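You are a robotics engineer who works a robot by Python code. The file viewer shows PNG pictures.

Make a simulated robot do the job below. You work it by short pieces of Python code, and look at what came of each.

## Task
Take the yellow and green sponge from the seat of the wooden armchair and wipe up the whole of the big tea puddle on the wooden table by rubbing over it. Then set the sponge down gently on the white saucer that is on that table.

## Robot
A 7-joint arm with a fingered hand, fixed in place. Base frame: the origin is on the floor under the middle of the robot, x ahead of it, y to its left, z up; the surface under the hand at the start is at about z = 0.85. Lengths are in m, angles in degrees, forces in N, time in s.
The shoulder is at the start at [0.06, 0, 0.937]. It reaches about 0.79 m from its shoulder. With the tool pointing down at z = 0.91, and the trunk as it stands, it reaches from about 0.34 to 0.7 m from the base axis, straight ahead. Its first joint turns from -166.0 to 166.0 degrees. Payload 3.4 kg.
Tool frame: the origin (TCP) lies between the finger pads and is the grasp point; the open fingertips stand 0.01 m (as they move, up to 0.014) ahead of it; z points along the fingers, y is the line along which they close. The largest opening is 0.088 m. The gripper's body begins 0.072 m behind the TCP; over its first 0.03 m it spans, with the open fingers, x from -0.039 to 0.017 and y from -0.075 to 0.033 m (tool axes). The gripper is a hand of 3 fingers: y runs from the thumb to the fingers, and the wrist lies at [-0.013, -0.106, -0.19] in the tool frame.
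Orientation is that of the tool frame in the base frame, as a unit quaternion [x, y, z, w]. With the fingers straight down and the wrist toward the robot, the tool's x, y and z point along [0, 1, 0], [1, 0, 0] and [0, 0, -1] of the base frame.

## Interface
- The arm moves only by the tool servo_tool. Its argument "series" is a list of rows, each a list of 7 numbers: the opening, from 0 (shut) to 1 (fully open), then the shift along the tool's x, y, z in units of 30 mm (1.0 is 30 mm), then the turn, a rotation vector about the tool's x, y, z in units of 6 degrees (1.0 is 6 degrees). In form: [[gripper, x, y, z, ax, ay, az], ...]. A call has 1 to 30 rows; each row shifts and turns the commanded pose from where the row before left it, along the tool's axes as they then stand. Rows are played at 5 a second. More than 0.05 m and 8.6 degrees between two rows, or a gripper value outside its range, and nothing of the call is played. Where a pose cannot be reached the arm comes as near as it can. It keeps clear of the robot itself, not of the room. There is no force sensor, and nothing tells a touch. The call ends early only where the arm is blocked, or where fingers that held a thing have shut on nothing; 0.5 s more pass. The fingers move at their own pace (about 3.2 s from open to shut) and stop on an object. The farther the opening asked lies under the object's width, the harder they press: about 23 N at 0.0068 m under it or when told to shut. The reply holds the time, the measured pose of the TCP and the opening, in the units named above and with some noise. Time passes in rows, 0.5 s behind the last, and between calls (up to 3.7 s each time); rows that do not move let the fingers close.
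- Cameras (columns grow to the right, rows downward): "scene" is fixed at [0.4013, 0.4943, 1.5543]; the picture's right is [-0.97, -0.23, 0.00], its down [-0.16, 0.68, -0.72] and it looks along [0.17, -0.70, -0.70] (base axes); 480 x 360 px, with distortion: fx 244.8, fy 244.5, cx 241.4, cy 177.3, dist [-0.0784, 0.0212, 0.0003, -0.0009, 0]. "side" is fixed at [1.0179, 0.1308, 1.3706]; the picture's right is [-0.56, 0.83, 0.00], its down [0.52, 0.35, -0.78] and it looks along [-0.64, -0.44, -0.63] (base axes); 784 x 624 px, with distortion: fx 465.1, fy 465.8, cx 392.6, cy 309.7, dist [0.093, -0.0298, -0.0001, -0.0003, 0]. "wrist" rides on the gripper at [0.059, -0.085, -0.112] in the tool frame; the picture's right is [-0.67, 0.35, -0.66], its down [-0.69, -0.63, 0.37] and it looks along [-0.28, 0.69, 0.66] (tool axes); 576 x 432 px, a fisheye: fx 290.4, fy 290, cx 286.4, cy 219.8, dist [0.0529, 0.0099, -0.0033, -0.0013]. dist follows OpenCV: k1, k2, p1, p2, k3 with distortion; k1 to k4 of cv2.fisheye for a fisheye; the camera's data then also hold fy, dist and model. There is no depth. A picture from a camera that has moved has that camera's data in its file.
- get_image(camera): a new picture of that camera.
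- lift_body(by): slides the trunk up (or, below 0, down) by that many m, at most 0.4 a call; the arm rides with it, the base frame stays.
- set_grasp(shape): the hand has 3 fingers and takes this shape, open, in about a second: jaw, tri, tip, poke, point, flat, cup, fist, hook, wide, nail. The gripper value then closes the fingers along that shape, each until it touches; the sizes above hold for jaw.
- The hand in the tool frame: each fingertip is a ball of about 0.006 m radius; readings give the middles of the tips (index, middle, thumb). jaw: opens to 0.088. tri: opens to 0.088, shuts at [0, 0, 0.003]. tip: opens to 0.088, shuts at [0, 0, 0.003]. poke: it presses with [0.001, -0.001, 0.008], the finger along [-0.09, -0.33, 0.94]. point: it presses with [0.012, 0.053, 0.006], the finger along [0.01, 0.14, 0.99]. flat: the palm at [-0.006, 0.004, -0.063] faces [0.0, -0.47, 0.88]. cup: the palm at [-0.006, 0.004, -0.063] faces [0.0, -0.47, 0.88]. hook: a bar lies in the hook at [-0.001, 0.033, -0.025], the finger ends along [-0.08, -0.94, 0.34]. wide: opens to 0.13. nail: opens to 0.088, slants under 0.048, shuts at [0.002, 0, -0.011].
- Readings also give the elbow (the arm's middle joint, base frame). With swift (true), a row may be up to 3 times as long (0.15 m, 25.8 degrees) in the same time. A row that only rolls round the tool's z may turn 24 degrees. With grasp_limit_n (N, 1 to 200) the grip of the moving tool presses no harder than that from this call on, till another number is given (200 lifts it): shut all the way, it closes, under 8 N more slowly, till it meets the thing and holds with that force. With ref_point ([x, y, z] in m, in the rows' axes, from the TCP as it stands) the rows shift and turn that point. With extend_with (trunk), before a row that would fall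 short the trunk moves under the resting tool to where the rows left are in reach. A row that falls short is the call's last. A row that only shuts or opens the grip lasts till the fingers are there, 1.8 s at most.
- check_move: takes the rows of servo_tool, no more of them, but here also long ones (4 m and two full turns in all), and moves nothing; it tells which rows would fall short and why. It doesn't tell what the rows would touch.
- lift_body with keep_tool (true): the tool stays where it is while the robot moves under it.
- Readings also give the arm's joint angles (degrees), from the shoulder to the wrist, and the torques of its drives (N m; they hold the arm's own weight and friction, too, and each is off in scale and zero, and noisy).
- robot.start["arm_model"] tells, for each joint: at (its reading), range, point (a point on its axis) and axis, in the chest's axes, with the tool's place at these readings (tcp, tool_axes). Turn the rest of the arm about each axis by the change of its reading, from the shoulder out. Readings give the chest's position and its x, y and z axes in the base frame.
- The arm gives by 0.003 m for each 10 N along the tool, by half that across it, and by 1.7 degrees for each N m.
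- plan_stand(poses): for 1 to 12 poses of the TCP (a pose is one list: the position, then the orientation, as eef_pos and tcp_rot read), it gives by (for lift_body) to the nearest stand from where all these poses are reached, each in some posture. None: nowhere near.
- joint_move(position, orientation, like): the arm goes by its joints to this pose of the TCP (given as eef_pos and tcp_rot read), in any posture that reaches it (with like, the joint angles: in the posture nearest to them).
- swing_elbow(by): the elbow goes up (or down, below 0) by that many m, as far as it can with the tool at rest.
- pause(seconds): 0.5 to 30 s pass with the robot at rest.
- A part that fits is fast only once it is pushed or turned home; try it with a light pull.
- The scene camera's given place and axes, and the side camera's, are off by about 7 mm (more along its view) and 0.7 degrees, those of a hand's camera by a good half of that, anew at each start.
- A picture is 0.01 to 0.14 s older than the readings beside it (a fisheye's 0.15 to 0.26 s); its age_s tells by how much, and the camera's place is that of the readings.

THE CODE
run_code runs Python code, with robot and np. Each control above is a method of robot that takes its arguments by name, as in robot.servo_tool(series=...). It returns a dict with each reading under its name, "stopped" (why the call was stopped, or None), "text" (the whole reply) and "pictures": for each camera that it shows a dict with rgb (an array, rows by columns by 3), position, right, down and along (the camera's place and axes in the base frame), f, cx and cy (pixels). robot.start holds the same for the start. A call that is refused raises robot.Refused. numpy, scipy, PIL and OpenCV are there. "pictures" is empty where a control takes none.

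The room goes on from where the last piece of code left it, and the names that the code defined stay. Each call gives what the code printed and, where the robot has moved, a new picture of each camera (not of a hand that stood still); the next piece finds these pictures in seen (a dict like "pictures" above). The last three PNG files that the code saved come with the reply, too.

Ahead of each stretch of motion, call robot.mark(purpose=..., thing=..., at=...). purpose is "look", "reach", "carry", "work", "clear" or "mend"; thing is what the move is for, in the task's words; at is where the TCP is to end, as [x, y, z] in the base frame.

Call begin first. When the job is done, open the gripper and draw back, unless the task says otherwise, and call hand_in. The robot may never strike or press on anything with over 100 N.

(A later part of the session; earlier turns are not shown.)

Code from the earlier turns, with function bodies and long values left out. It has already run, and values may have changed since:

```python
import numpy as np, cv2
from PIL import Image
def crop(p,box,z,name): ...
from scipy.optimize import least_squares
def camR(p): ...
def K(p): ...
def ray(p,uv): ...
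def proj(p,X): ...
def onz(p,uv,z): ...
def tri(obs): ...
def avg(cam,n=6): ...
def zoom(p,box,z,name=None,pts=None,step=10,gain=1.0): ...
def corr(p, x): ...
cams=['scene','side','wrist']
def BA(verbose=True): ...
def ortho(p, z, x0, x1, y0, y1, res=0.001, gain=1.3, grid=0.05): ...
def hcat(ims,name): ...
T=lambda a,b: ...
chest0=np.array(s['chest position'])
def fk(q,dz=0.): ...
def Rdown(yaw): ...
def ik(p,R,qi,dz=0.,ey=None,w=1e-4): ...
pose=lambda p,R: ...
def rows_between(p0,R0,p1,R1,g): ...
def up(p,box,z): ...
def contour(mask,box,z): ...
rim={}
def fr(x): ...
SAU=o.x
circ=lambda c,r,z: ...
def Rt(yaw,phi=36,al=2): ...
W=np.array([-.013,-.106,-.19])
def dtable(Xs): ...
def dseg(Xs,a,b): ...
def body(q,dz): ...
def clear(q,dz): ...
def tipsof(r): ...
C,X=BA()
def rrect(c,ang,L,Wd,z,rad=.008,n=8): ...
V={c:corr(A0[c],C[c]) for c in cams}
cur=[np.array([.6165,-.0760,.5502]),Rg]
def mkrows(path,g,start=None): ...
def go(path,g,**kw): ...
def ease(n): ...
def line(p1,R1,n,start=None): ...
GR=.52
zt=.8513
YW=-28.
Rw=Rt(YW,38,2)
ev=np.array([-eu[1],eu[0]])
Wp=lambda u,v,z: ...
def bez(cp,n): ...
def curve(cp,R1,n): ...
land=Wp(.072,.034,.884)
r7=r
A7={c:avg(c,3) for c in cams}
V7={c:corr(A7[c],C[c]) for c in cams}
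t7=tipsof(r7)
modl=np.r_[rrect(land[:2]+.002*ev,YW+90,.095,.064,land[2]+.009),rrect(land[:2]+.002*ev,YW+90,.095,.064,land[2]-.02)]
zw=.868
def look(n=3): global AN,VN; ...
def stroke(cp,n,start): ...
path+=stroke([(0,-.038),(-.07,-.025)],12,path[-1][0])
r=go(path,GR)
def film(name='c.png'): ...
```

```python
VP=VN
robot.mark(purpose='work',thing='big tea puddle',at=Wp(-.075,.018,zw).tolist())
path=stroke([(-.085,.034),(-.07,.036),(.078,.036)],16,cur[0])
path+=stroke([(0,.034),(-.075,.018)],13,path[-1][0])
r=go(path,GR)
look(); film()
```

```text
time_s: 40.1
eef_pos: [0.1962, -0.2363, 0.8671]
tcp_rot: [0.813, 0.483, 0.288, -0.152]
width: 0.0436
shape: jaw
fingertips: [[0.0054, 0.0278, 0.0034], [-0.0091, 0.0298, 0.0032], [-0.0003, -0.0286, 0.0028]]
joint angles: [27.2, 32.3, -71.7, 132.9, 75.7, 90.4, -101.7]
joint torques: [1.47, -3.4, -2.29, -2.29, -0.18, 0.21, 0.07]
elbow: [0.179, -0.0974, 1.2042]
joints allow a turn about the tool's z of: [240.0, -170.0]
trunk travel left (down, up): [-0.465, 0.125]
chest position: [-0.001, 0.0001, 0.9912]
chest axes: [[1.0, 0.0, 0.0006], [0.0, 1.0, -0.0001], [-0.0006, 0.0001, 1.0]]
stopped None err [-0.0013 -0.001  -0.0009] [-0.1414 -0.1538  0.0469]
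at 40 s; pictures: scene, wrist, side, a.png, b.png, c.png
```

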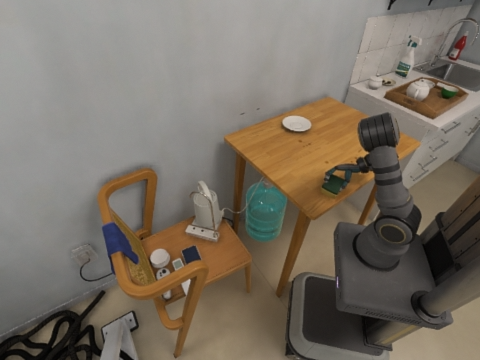

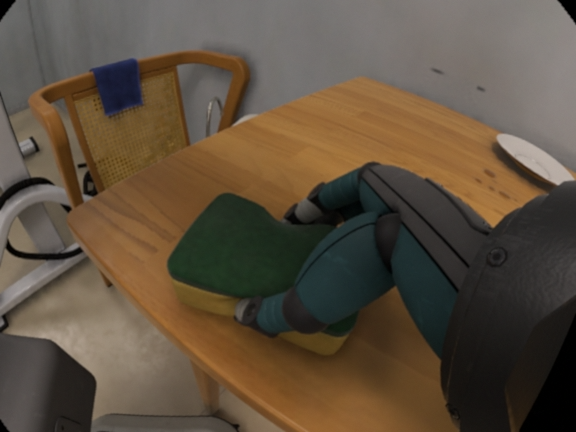

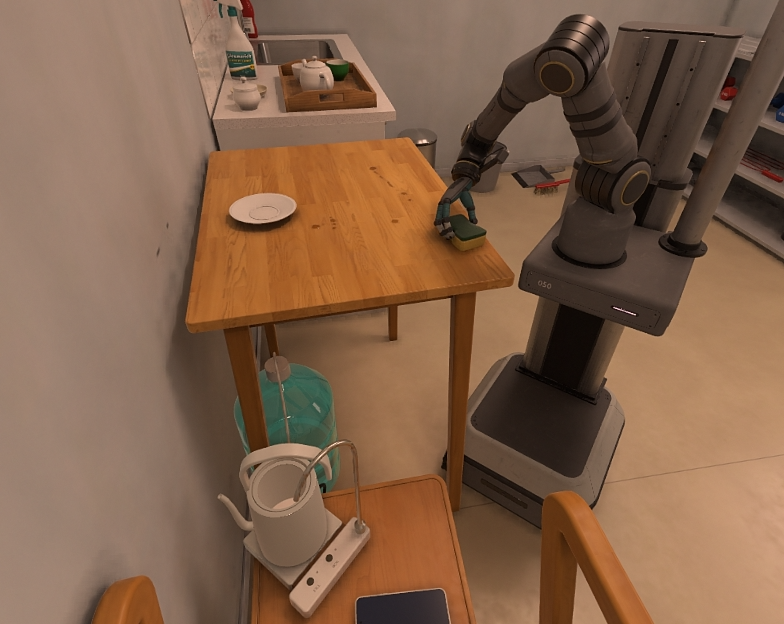

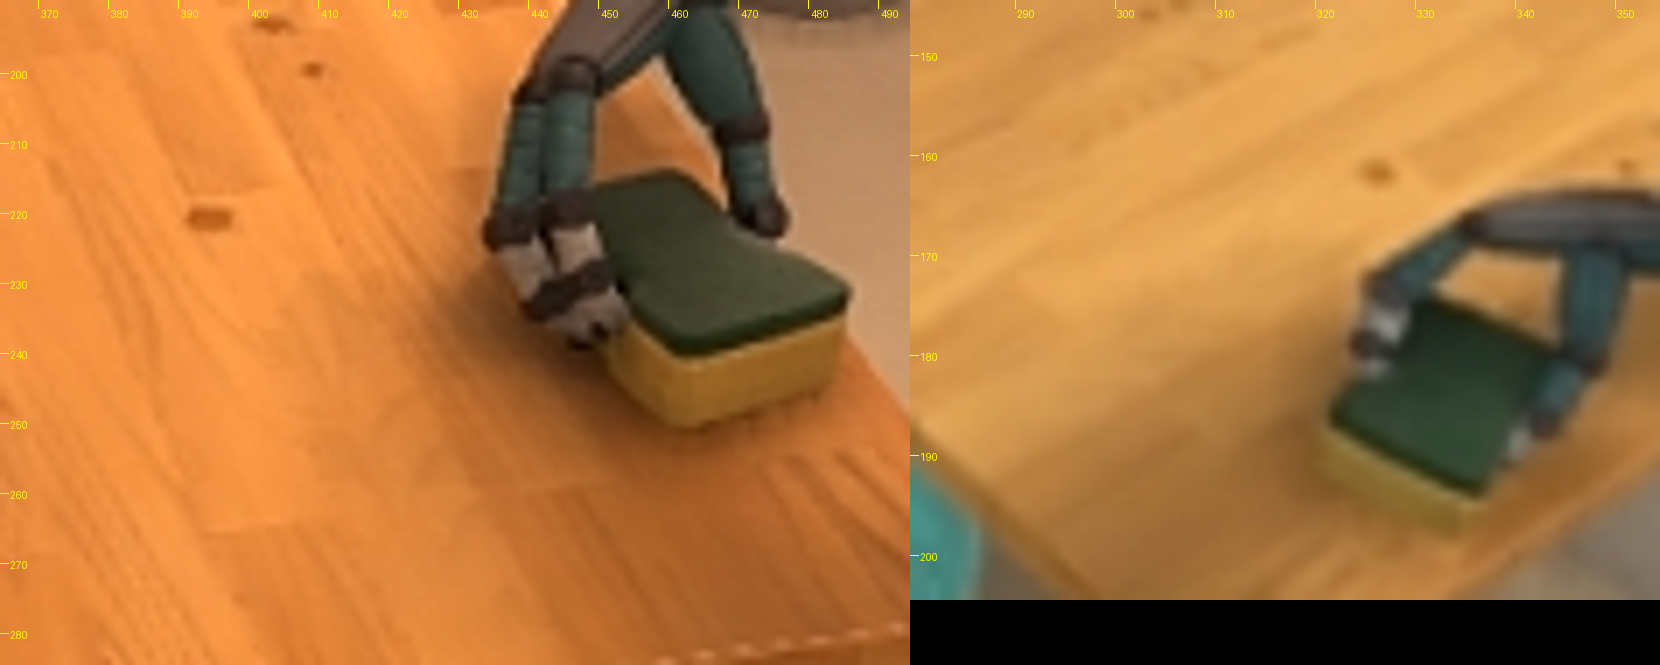

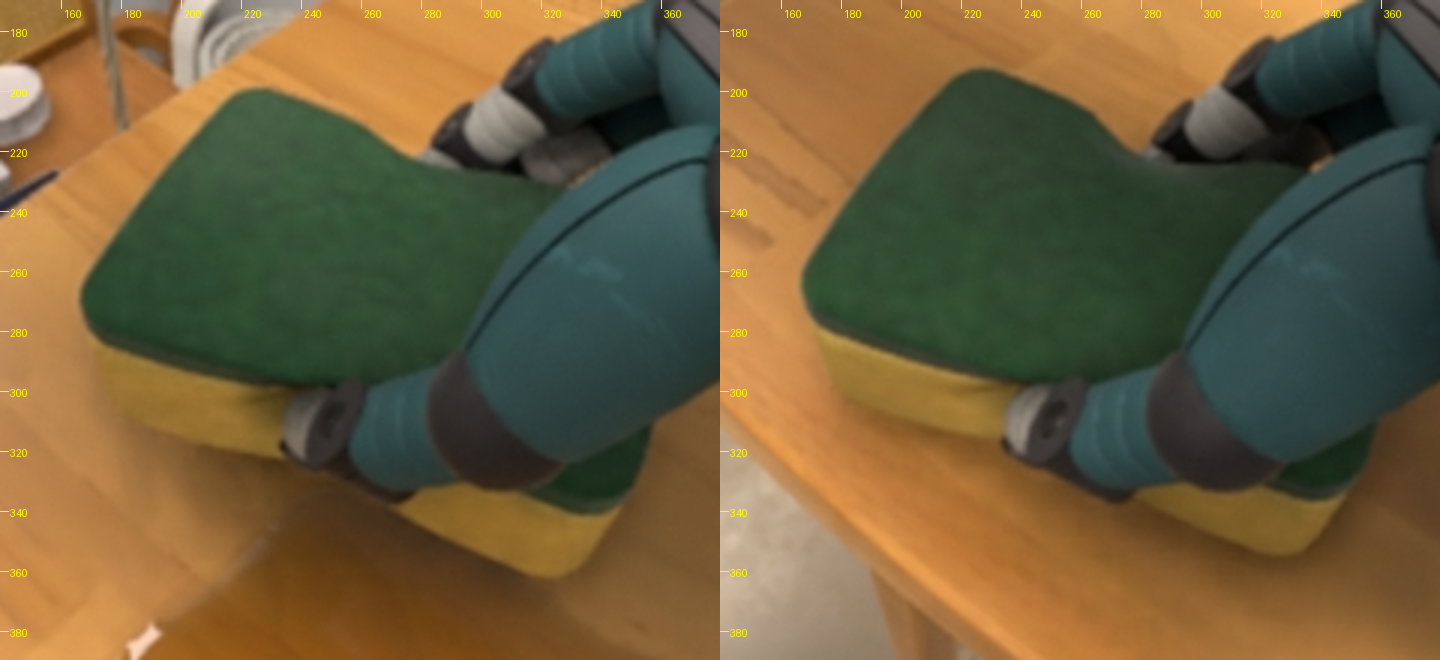

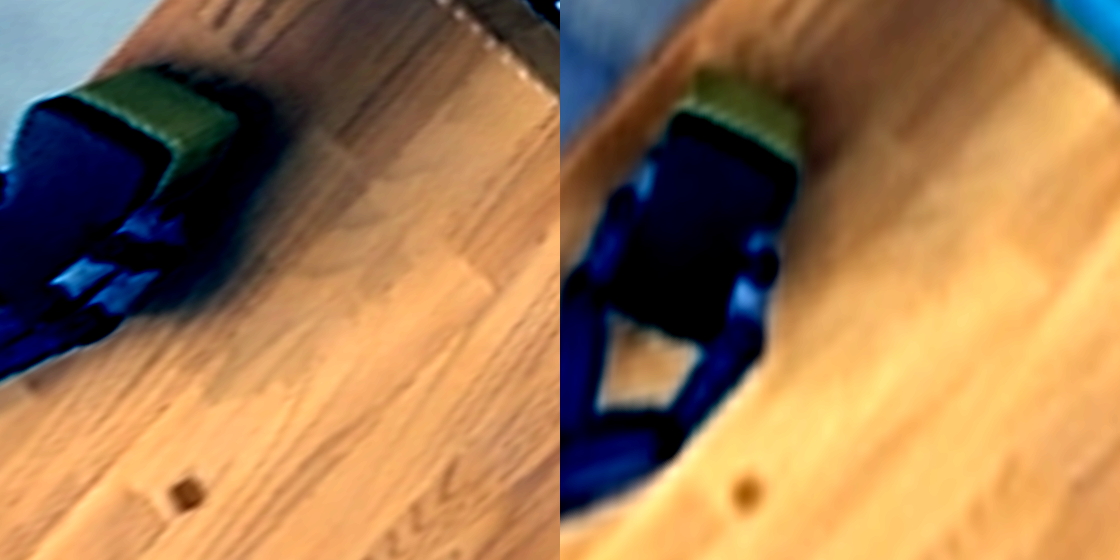

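```python
VQ=VN
robot.mark(purpose='work',thing='big tea puddle',at=Wp(-.078,-.015,zw).tolist())
path=stroke([(-.065,-.034),(-.05,-.036),(.078,-.036)],16,cur[0])
path+=stroke([(-.02,-.036),(-.078,-.015)],13,path[-1][0])
r=go(path,GR)
look(5); film()
```

```text
time_s: 46.2
eef_pos: [0.1784, -0.2643, 0.8693]
tcp_rot: [0.813, 0.482, 0.288, -0.152]
width: 0.0436
shape: jaw
fingertips: [[0.0054, 0.0278, 0.0034], [-0.0091, 0.0298, 0.0032], [-0.0003, -0.0286, 0.0028]]
joint angles: [35.4, 37.0, -68.2, 126.1, 75.8, 94.7, -102.0]
joint torques: [0.62, -5.39, -2.79, -2.08, -0.14, 0.68, 0.02]
elbow: [0.1778, -0.1238, 1.1946]
joints allow a turn about the tool's z of: [230.0, -150.0]
trunk travel left (down, up): [-0.465, 0.125]
chest position: [-0.0011, -0.0001, 0.9917]
chest axes: [[1.0, 0.0, 0.0007], [0.0, 1.0, 0.0001], [-0.0007, -0.0001, 1.0]]
stopped None err [-0.0009 -0.0012  0.0013] [-0.1085 -0.1362 -0.0463]
at 46 s; pictures: scene, wrist, side, a.png, b.png, c.png
```

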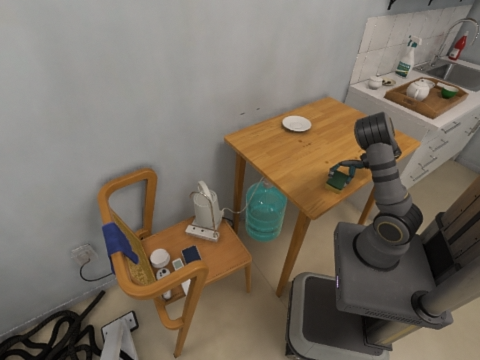

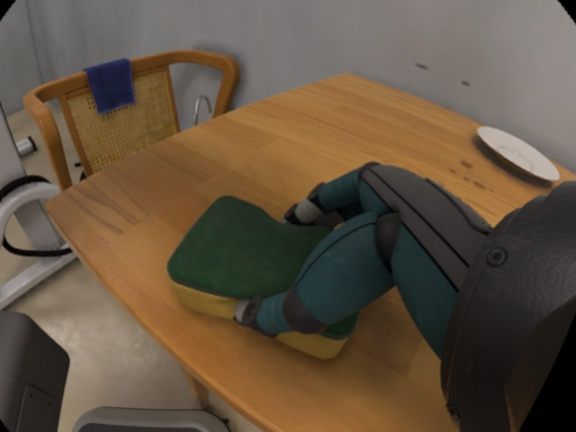

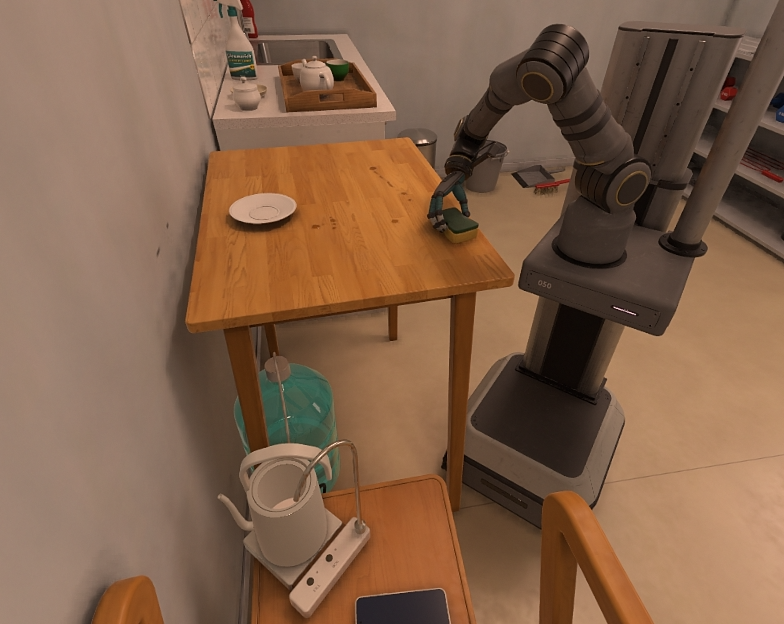

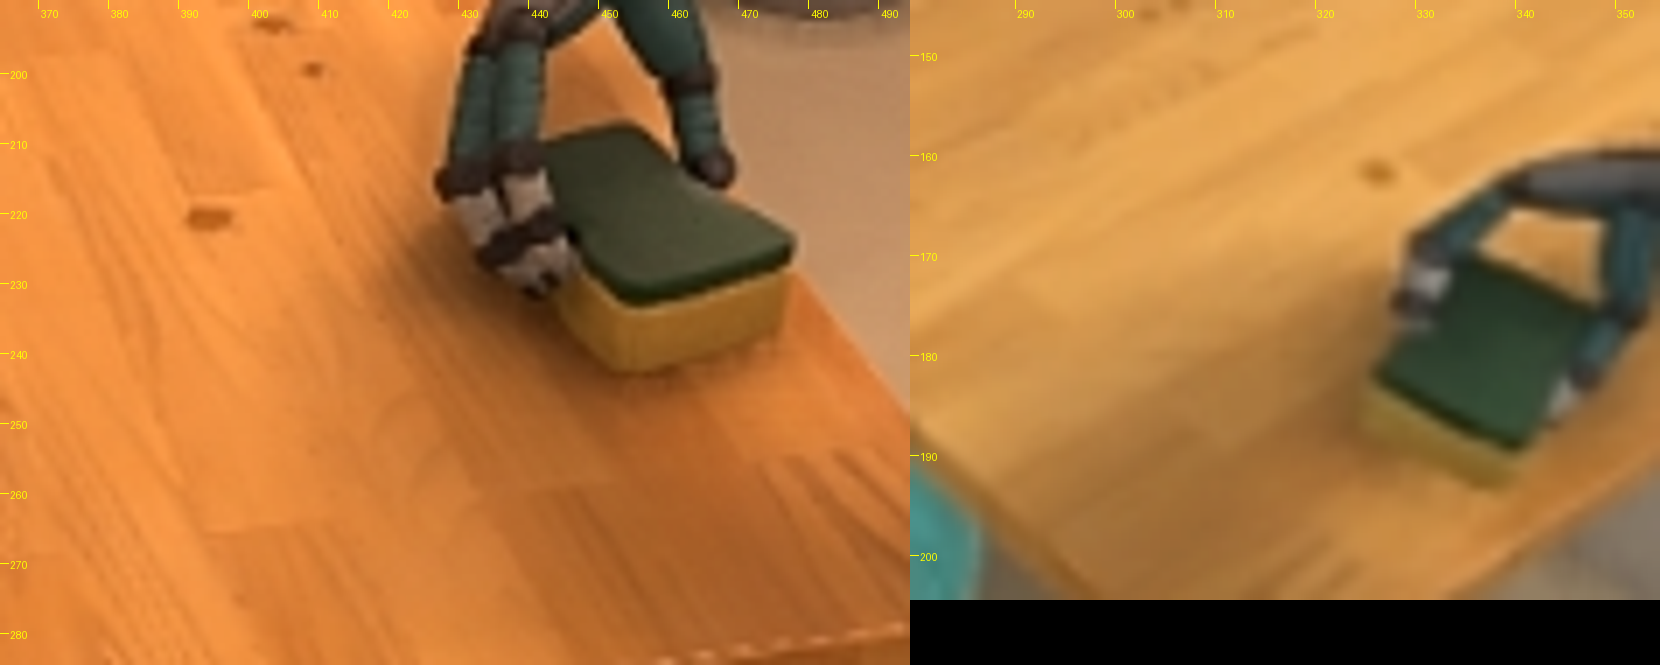

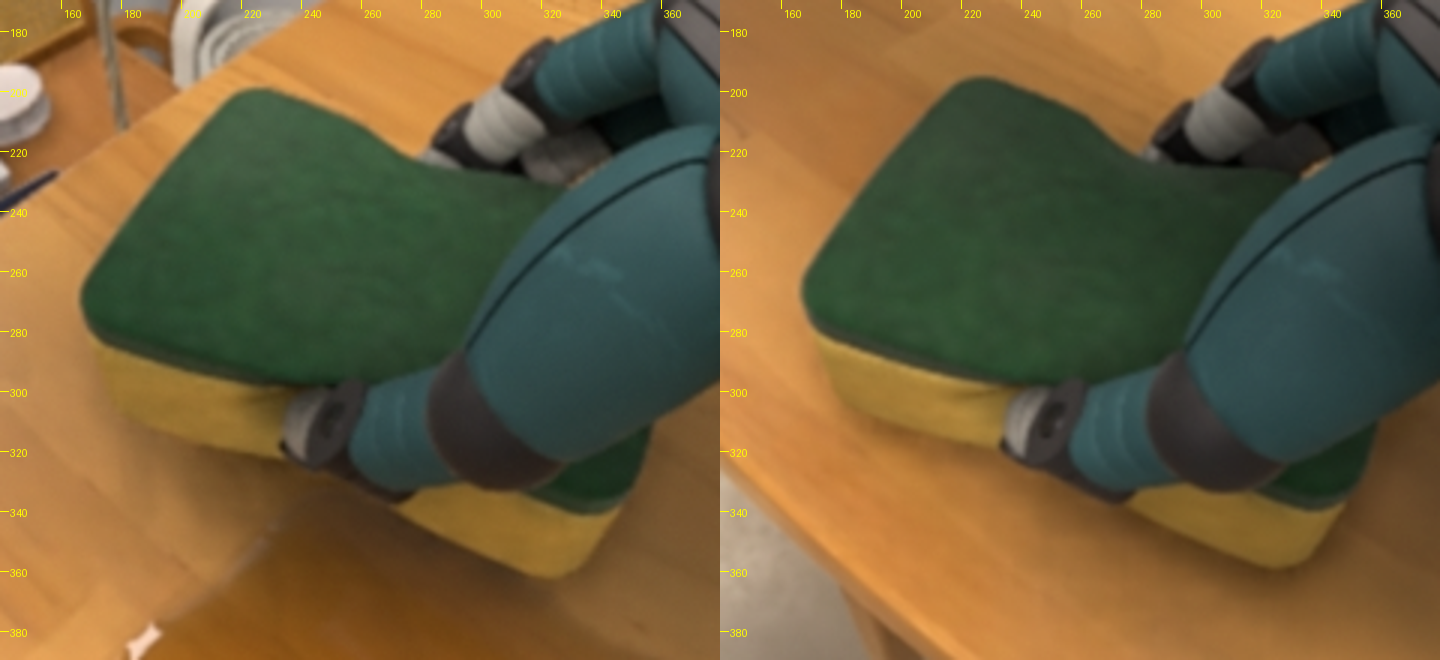

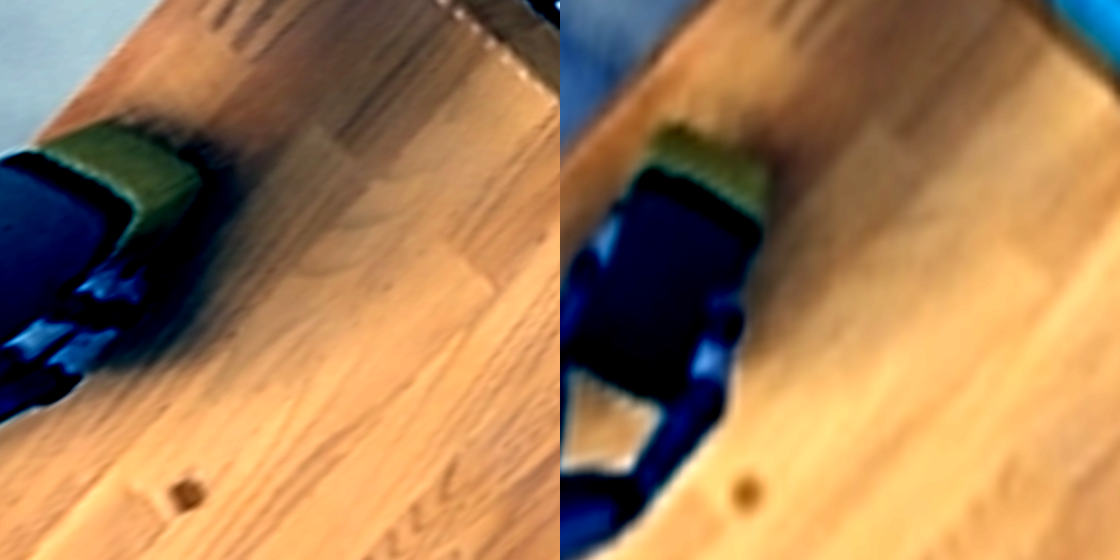

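```python
box=(468,118,568,190); a=up(VN['wrist'],box,6); b=a[...,2]
hsv=cv2.cvtColor(np.clip(a,0,255).astype(np.uint8),cv2.COLOR_RGB2HSV)
k=contour((hsv[...,1]<80)&(hsv[...,2]>145),box,6)[::8]
VV=dict(V); VV['wn']=VN['wrist']; rim2=dict(rim)
def fr(x): return np.concatenate([np.linalg.norm(onz(VV[c],k,x[2])[:,:2]-x[:2],axis=1)-x[3] for c,k in rim2.items()])
o=least_squares(fr,SAU,loss='soft_l1',f_scale=.002); print(o.x,np.std(o.fun)); SAU=o.x
zoom(VN['wrist'],box,9,'a.png',pts=proj(VN['wrist'],circ(SAU,SAU[3],SAU[2])))
YS=-113.; Rs=Rt(YS,38,2); es=np.array([-np.sin(np.radians(YS)),np.cos(np.radians(YS))])
PS=np.r_[SAU[:2]-.002*es+[0,.001],.881]; print(PS,np.linalg.norm(PS+Rs.apply(W)-[.0595,-.001,.9917]))
p1=stroke([(-.06,.012),(-.02,.02),(.072,.012)],13,cur[0])
sv=list(cur); cur[0]=p1[-1][0]
p2=curve([cur[0]+[.004,-.004,.06],[.35,-.52,.945],PS+[-.008,-.0,.05],PS+[0,0,.02]],Rs,22); cur[:]=sv
allp=p1[::3]+p2+[(PS,Rs)]
print(robot.check_move(series=mkrows(allp,GR))['text'])
q=np.array(r['joint angles']); dz=r['chest position'][2]-chest0[2]
for p,R in allp:
    q,e=ik(p,R,q,dz); print(p,q.round(0),round(e,4),fk(q,dz)[2][3],clear(q,dz)[0].round(3))
```

```text
[ 0.3631 -0.664   0.8705  0.0754] 0.0010422965925602243
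[ 0.3613 -0.6622  0.881 ] 0.5593978857785926
every row is in reach
fingertips at the last pose, as now bent (base frame): [[0.355, -0.691, 0.882], [0.344, -0.688, 0.874], [0.374, -0.638, 0.878]]
[ 0.1814 -0.262   0.868 ] [  35.   37.  -68.  127.   76.   94. -102.] 0.0 [ 0.178  -0.1214  1.193 ] -0.002
[ 0.2126 -0.2571  0.868 ] [ 28.  35. -68. 128.  79.  91. -98.] 0.0 [ 0.1839 -0.1044  1.1988] -0.002
[ 0.2642 -0.2744  0.868 ] [ 25.  36. -64. 123.  85.  87. -91.] 0.0 [ 0.1974 -0.098   1.1933] -0.002
[ 0.3076 -0.2989  0.868 ] [ 25.  40. -60. 115.  89.  85. -85.] 0.0 [ 0.2113 -0.1035  1.1801] -0.002
[ 0.3245 -0.3096  0.868 ] [ 25.  42. -58. 111.  91.  85. -82.] 0.0 [ 0.2166 -0.1073  1.1735] -0.002
[ 0.3246 -0.3099  0.8699] [ 25.  42. -58. 111.  91.  84. -82.] 0.0 [ 0.2159 -0.106   1.175 ] 0.0
[ 0.3251 -0.3114  0.8755] [ 24.  40. -59. 112.  91.  83. -81.] 0.0 [ 0.2138 -0.1025  1.1786] 0.006
[ 0.326  -0.3163  0.8835] [ 23.  39. -60. 112.  91.  82. -79.] 0.0 [ 0.2112 -0.0987  1.1828] 0.014
[ 0.3275 -0.326   0.8923] [ 23.  38. -61. 112.  91.  81. -76.] 0.0 [ 0.2089 -0.0964  1.1857] 0.022
[ 0.3293 -0.34    0.9004] [ 23.  38. -62. 110.  92.  79. -72.] 0.0 [ 0.2076 -0.0959  1.1869] 0.031
[ 0.3313 -0.3577  0.9077] [ 23.  38. -63. 109.  94.  77. -69.] 0.0 [ 0.2075 -0.0971  1.1865] 0.038
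[ 0.3335 -0.3785  0.914 ] [ 24.  39. -63. 107.  95.  74. -65.] 0.0 [ 0.2086 -0.0996  1.1844] 0.044
[ 0.3359 -0.4018  0.9192] [ 24.  40. -63. 104.  97.  71. -60.] 0.0 [ 0.2106 -0.1032  1.1809] 0.049
[ 0.3382 -0.4269  0.9234] [ 25.  42. -63. 101.  99.  68. -55.] 0.0 [ 0.2136 -0.1078  1.1758] 0.053
[ 0.3406 -0.4533  0.9265] [ 26.  44. -63.  98. 101.  64. -50.] 0.0 [ 0.2173 -0.1133  1.1693] 0.057
[ 0.3429 -0.4804  0.9287] [ 28.  46. -63.  94. 102.  60. -44.] 0.0 [ 0.2215 -0.1197  1.1612] 0.059
[ 0.3452 -0.5075  0.9299] [ 29.  49. -63.  90. 103.  55. -38.] 0.0 [ 0.2258 -0.127   1.1515] 0.06
[ 0.3473 -0.534   0.9302] [ 30.  52. -63.  85. 103.  51. -31.] 0.0 [ 0.2298 -0.1353  1.14  ] 0.06
[ 0.3494 -0.5595  0.9295] [ 32.  55. -63.  79. 101.  47. -22.] 0.0 [ 0.2332 -0.1444  1.1269] 0.06
[ 0.3513 -0.5834  0.928 ] [ 34.  59. -64.  73.  99.  43. -13.] 0.0 [ 0.2355 -0.1544  1.1122] 0.058
[ 0.353  -0.605   0.9255] [ 35.  63. -65.  67.  96.  41.  -3.] 0.0 [ 0.2362 -0.165   1.096 ] 0.056
[ 0.3547 -0.624   0.9223] [ 38.  68. -68.  60.  92.  39.   8.] 0.0 [ 0.2348 -0.1759  1.0792] 0.052
[ 0.3563 -0.6397  0.9182] [ 40.  72. -70.  53.  89.  38.  18.] 0.0 [ 0.2309 -0.1867  1.0631] 0.048
[ 0.3579 -0.6517  0.9133] [ 42.  75. -73.  46.  86.  38.  28.] 0.0 [ 0.2251 -0.1965  1.049 ] 0.043
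[ 0.3595 -0.6593  0.9078] [ 44.  78. -75.  41.  83.  38.  35.] 0.0 [ 0.2197 -0.2036  1.0385] 0.038
[ 0.3608 -0.662   0.9029] [ 45.  79. -76.  39.  82.  38.  39.] 0.0 [ 0.2181 -0.2061  1.0329] 0.033
[ 0.3613 -0.6622  0.901 ] [ 45.  80. -76.  39.  82.  38.  40.] 0.0 [ 0.2185 -0.2061  1.0315] 0.031
[ 0.3613 -0.6622  0.881 ] [ 44.  81. -75.  40.  83.  36.  38.] 0.0 [ 0.2211 -0.2054  1.0239] 0.011
at 46 s; pictures: scene, wrist, side, a.png
```

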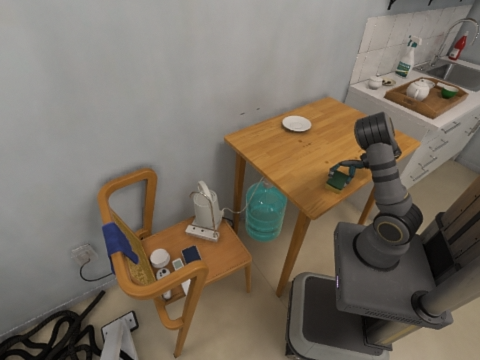

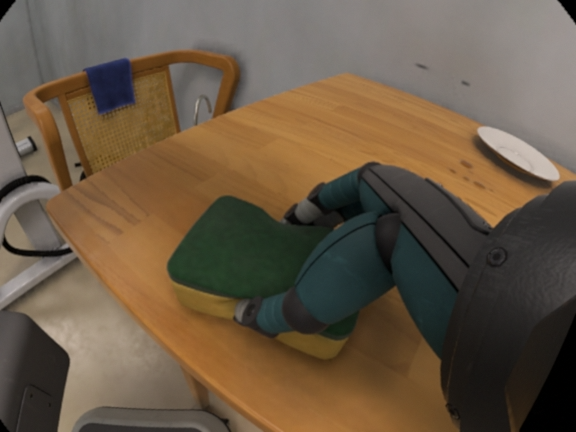

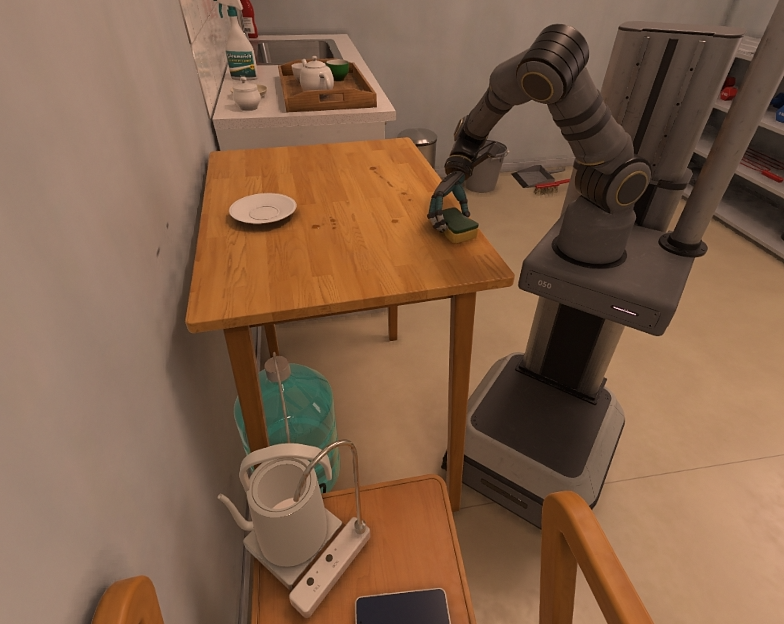

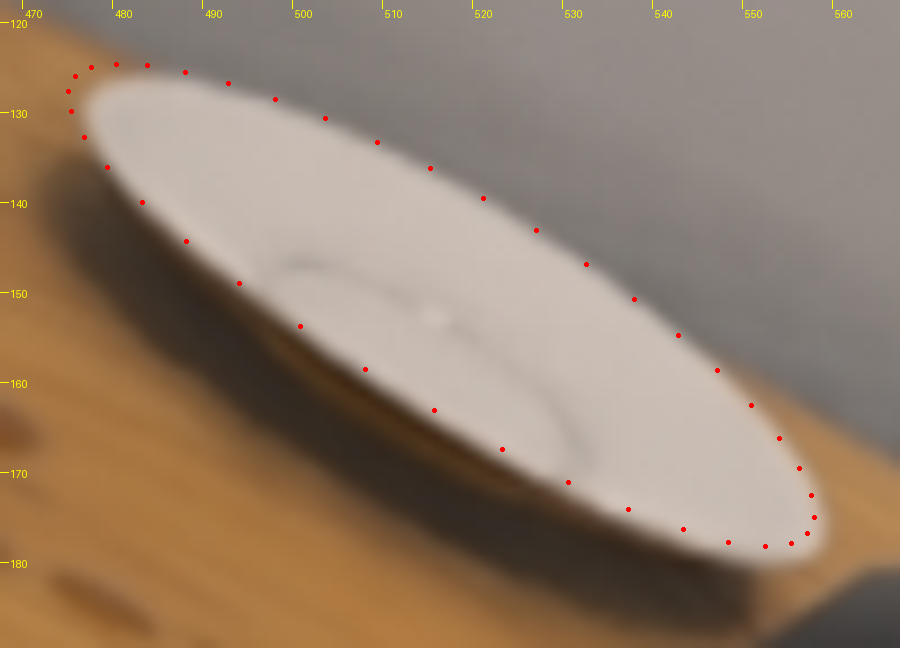

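```python
VR=VN; zw=.8673
p1=stroke([(-.066,.018),(-.02,.024),(.078,.016)],14,cur[0])
robot.mark(purpose='work',thing='big tea puddle',at=p1[-1][0].tolist())
r=go(p1,GR)
look(5); film()
```

```text
time_s: 49.4
eef_pos: [0.3291, -0.3107, 0.8669]
tcp_rot: [0.813, 0.482, 0.288, -0.153]
width: 0.0435
shape: jaw
fingertips: [[0.0054, 0.0278, 0.0034], [-0.0089, 0.029, 0.0035], [-0.0003, -0.0286, 0.0028]]
joint angles: [24.9, 42.6, -57.9, 110.3, 91.5, 84.4, -81.6]
joint torques: [-0.22, -7.52, -2.45, -2.56, 0.34, -0.06, 0.02]
elbow: [0.2182, -0.1066, 1.1711]
joints allow a turn about the tool's z of: [160.0, -110.0]
trunk travel left (down, up): [-0.465, 0.125]
chest position: [-0.0, 0.0002, 0.9906]
chest axes: [[1.0, 0.0, 0.0007], [0.0, 1.0, -0.0001], [-0.0007, 0.0001, 1.0]]
stopped None err [-0.0025 -0.0018 -0.0004] [-0.0153 -0.081  -0.0134]
at 49 s; pictures: scene, wrist, side, a.png, b.png, c.png
```

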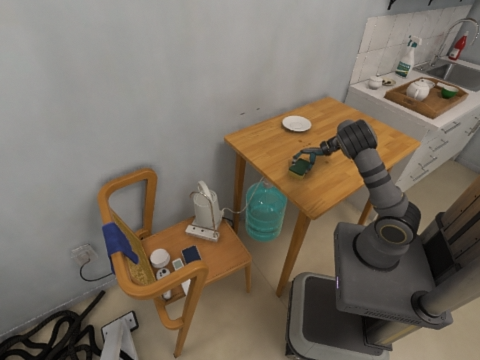

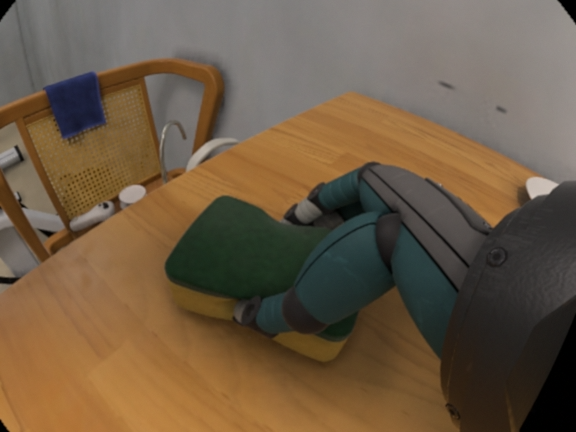

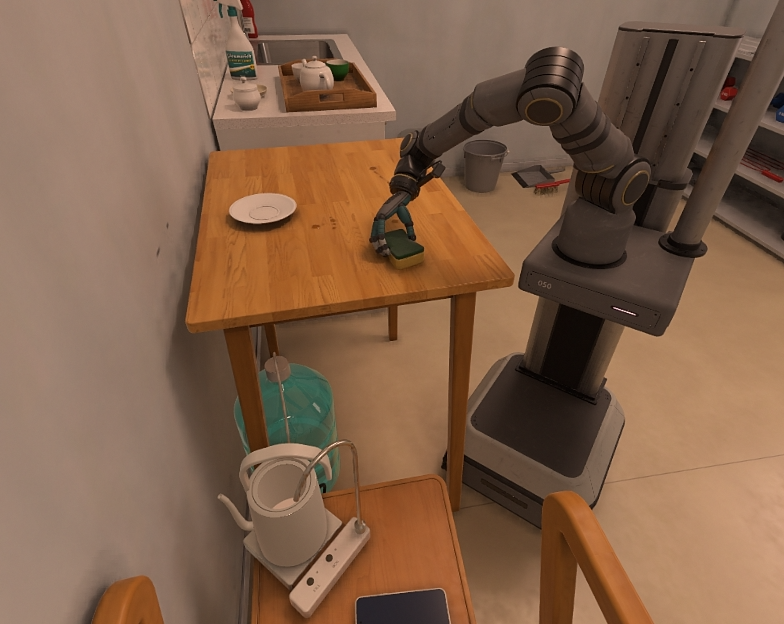

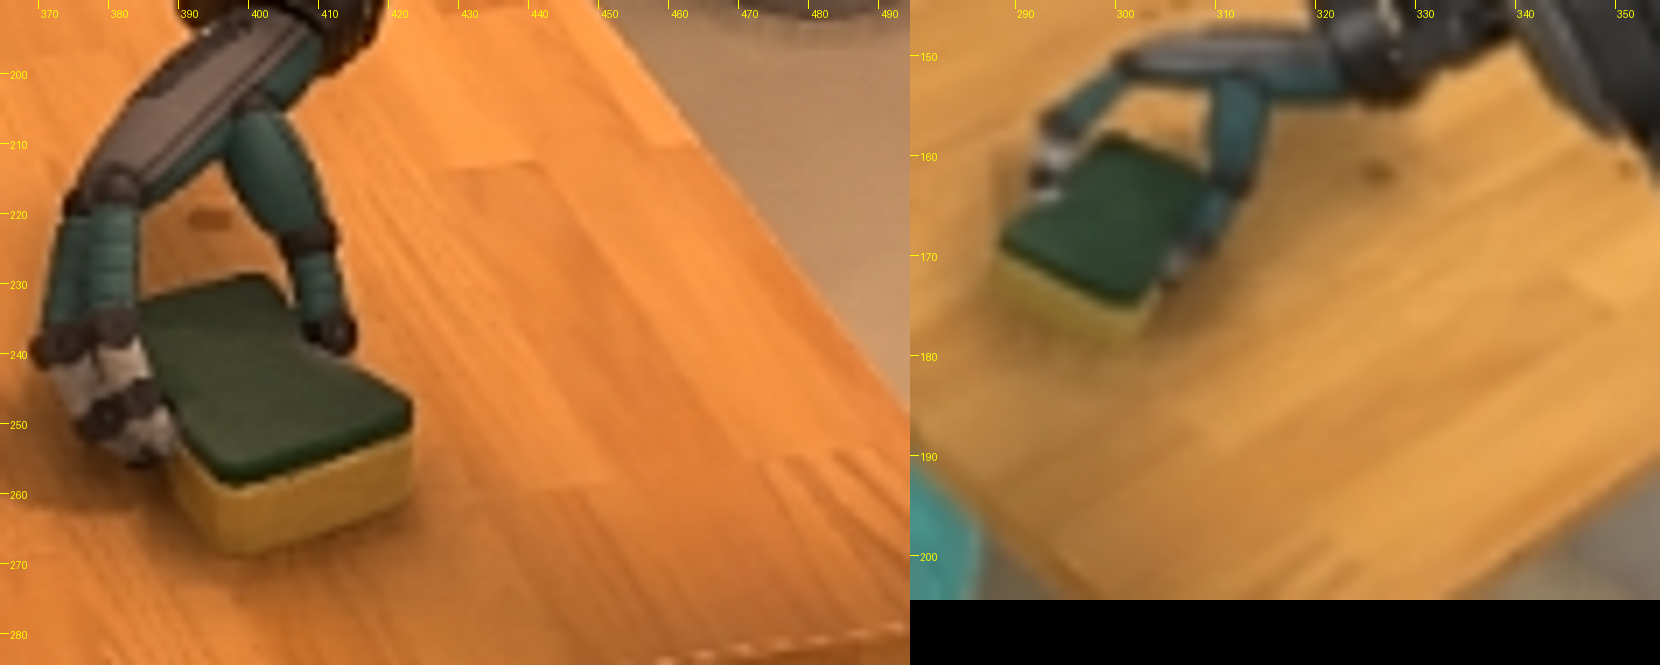

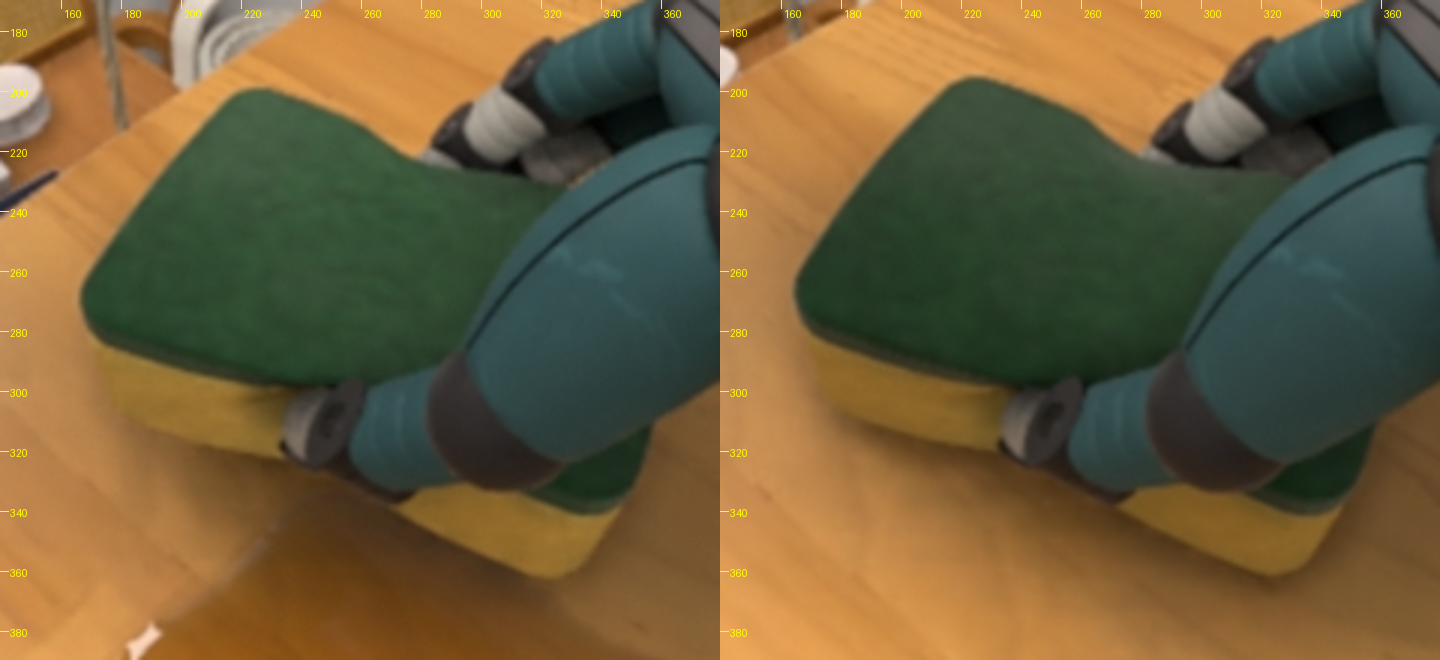

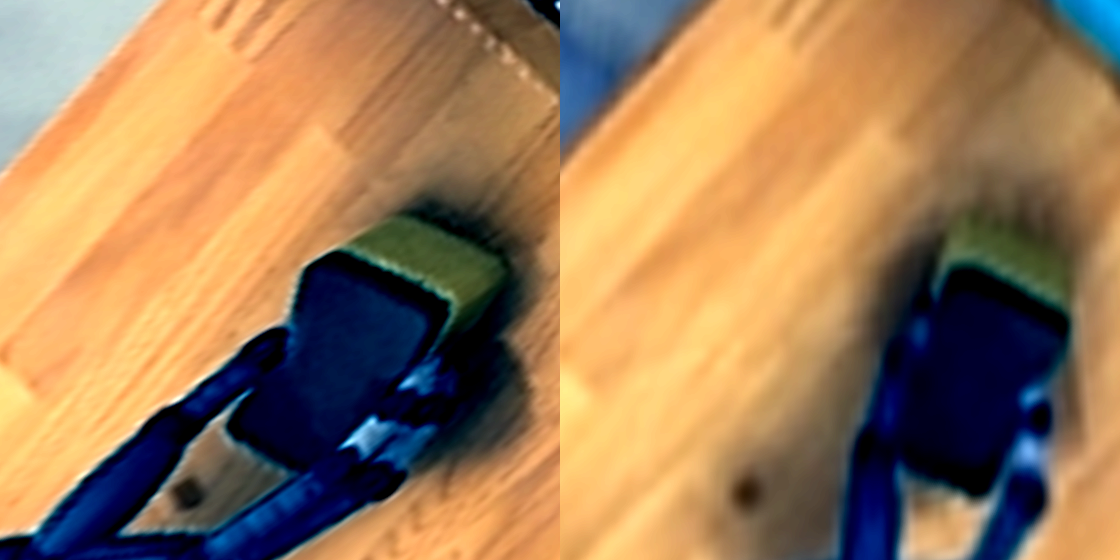

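```python
cur[0]=cur[0]+[-.0008,-.0011,0]
PS=np.r_[np.array([.3625,-.664])-.002*es,.881]
p2=curve([cur[0]+[.004,-.004,.06],[.35,-.52,.945],PS+[-.008,0,.05],PS+[0,0,.02]],Rs,22)
robot.mark(purpose='carry',thing='yellow and green sponge',at=PS.tolist())
r=go(p2,GR)
look(5); film()
pp=np.array(r['eef_pos'])
modl=np.r_[rrect(pp[:2]+.002*es,YS+90,.095,.064,pp[2]+.0095),rrect(pp[:2]+.002*es,YS+90,.095,.064,pp[2]-.0185)]
cc=circ(SAU,SAU[3],SAU[2])
hcat([zoom(VN['side'],(215,155,315,235),8,gain=1.3,pts=proj(VN['side'],np.r_[modl,cc])),zoom(VN['scene'],(272,95,322,140),14,gain=1.3,pts=proj(VN['scene'],np.r_[modl,cc]))],'a.png')
zoom(VN['wrist'],(100,150,420,432),3,'b.png',pts=proj(VN['wrist'],np.r_[modl,cc]),step=20)
```

```text
time_s: 54.9
eef_pos: [0.362, -0.6626, 0.9016]
tcp_rot: [0.926, -0.193, 0.315, 0.082]
width: 0.0436
shape: jaw
fingertips: [[0.0054, 0.0278, 0.0034], [-0.0089, 0.029, 0.0035], [-0.0003, -0.0286, 0.0028]]
joint angles: [45.4, 79.0, -74.9, 38.3, 79.8, 37.8, 40.4]
joint torques: [-0.04, -14.42, -3.17, -1.5, 0.0, -0.96, 0.07]
elbow: [0.2185, -0.2053, 1.0338]
joints allow a turn about the tool's z of: [0.0, 0.0]
trunk travel left (down, up): [-0.465, 0.125]
chest position: [-0.0007, -0.0011, 0.9908]
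chest axes: [[1.0, 0.0, 0.0003], [0.0, 1.0, 0.0005], [-0.0003, -0.0005, 1.0]]
stopped None err [0.0013 0.0006 0.0006] [-0.1143  0.1306  0.087 ]
at 55 s; pictures: scene, wrist, side, c.png, a.png, b.png
```

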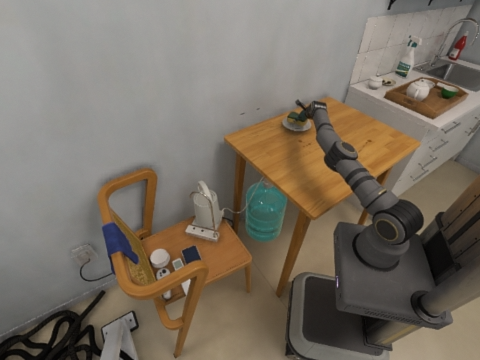

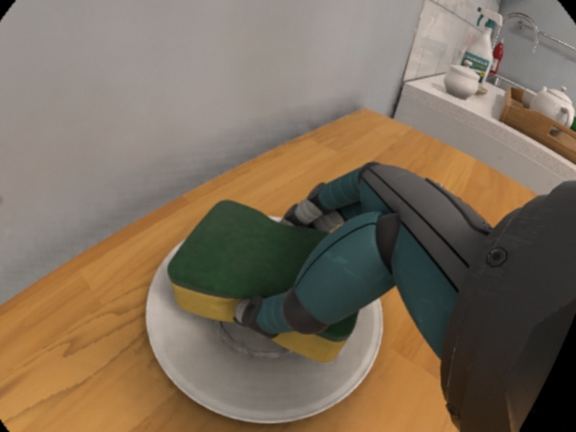

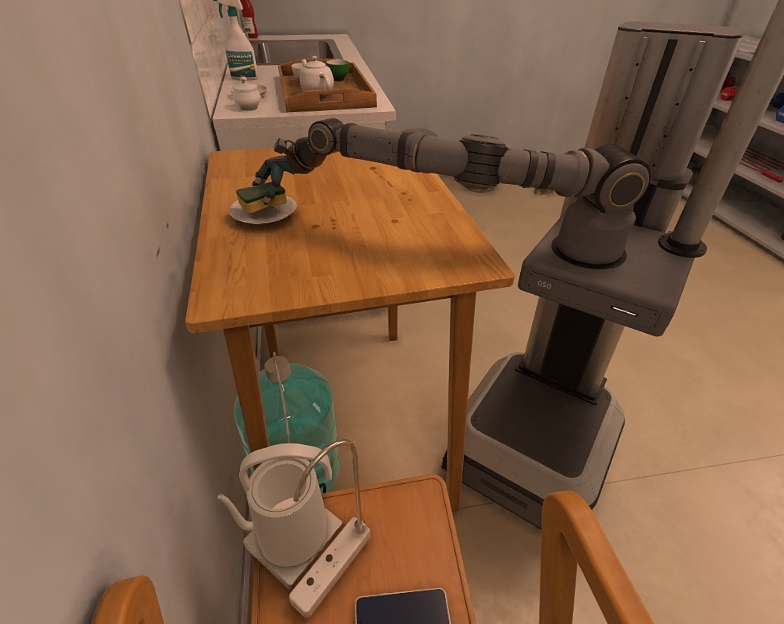

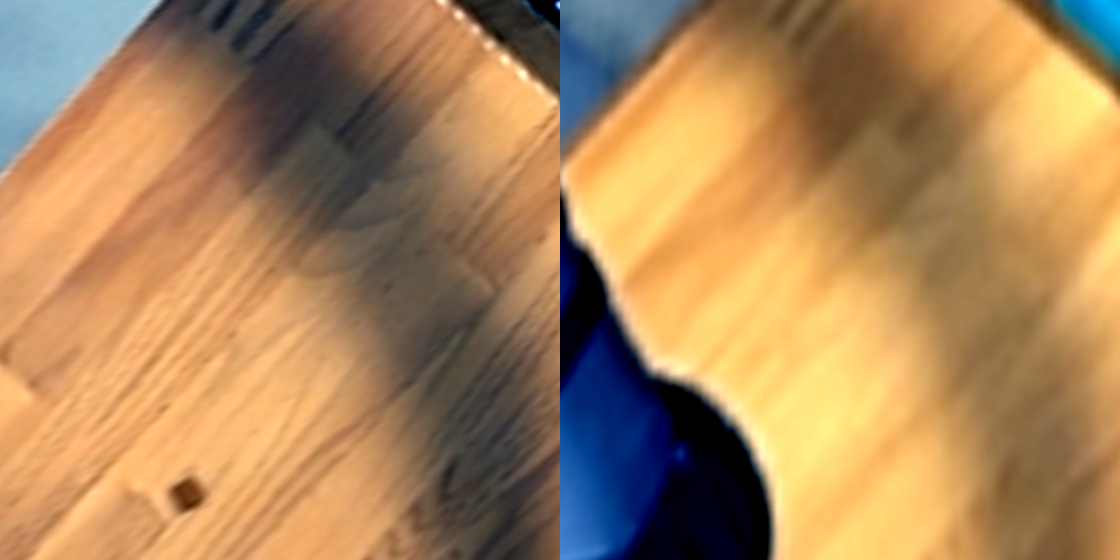

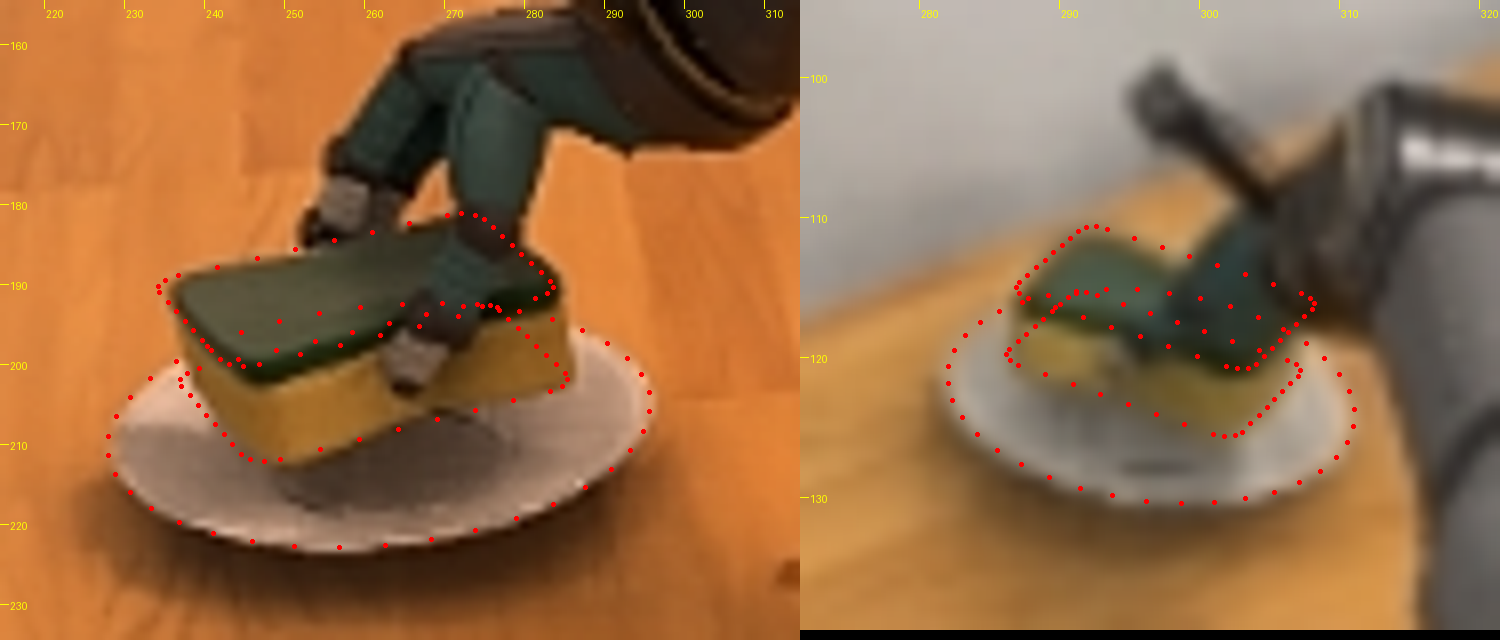

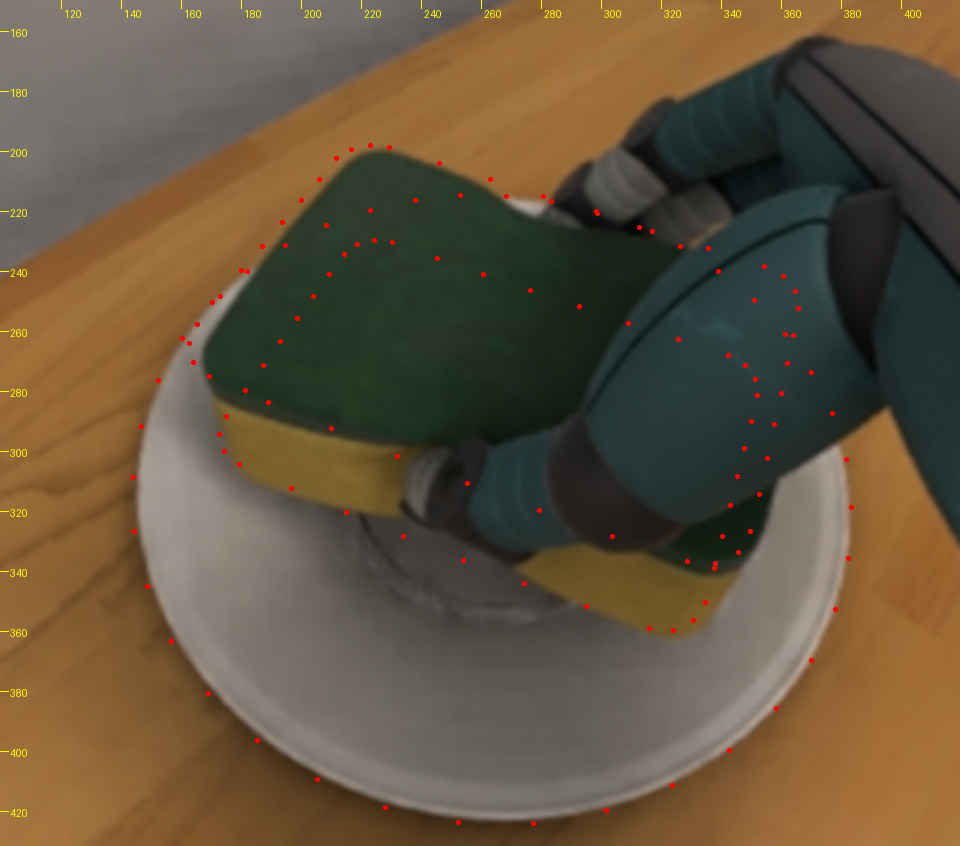

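```python
V8=VN
r=go(line(PS+[0,-.0005,-.0005],Rs,7),GR)
look()
hcat([zoom(VN['side'],(215,155,315,235),8,gain=1.3),zoom(VN['scene'],(272,95,322,140),14,gain=1.3)],'a.png')
hcat([zoom(V8['wrist'],(130,170,390,410),3,gain=1.6,step=20),zoom(VN['wrist'],(130,170,390,410),3,gain=1.6,step=20)],'b.png')
```

```text
time_s: 56.7
eef_pos: [0.3623, -0.6632, 0.881]
tcp_rot: [0.926, -0.193, 0.315, 0.082]
width: 0.0436
shape: jaw
fingertips: [[0.0054, 0.0278, 0.0034], [-0.0089, 0.029, 0.0035], [-0.0003, -0.0286, 0.0028]]
joint angles: [45.5, 80.6, -73.4, 38.7, 80.3, 35.6, 39.5]
joint torques: [0.77, -13.22, -3.51, -1.89, -0.09, -0.82, 0.1]
elbow: [0.2177, -0.2052, 1.0233]
joints allow a turn about the tool's z of: [0.0, 0.0]
trunk travel left (down, up): [-0.465, 0.125]
chest position: [-0.0007, -0.0011, 0.9908]
chest axes: [[1.0, 0.0, 0.0003], [0.0, 1.0, 0.0005], [-0.0003, -0.0005, 1.0]]
stopped None err [0.0016 0.0005 0.0005] [-0.1143  0.1306  0.087 ]
at 57 s; pictures: scene, wrist, side, a.png, b.png
```

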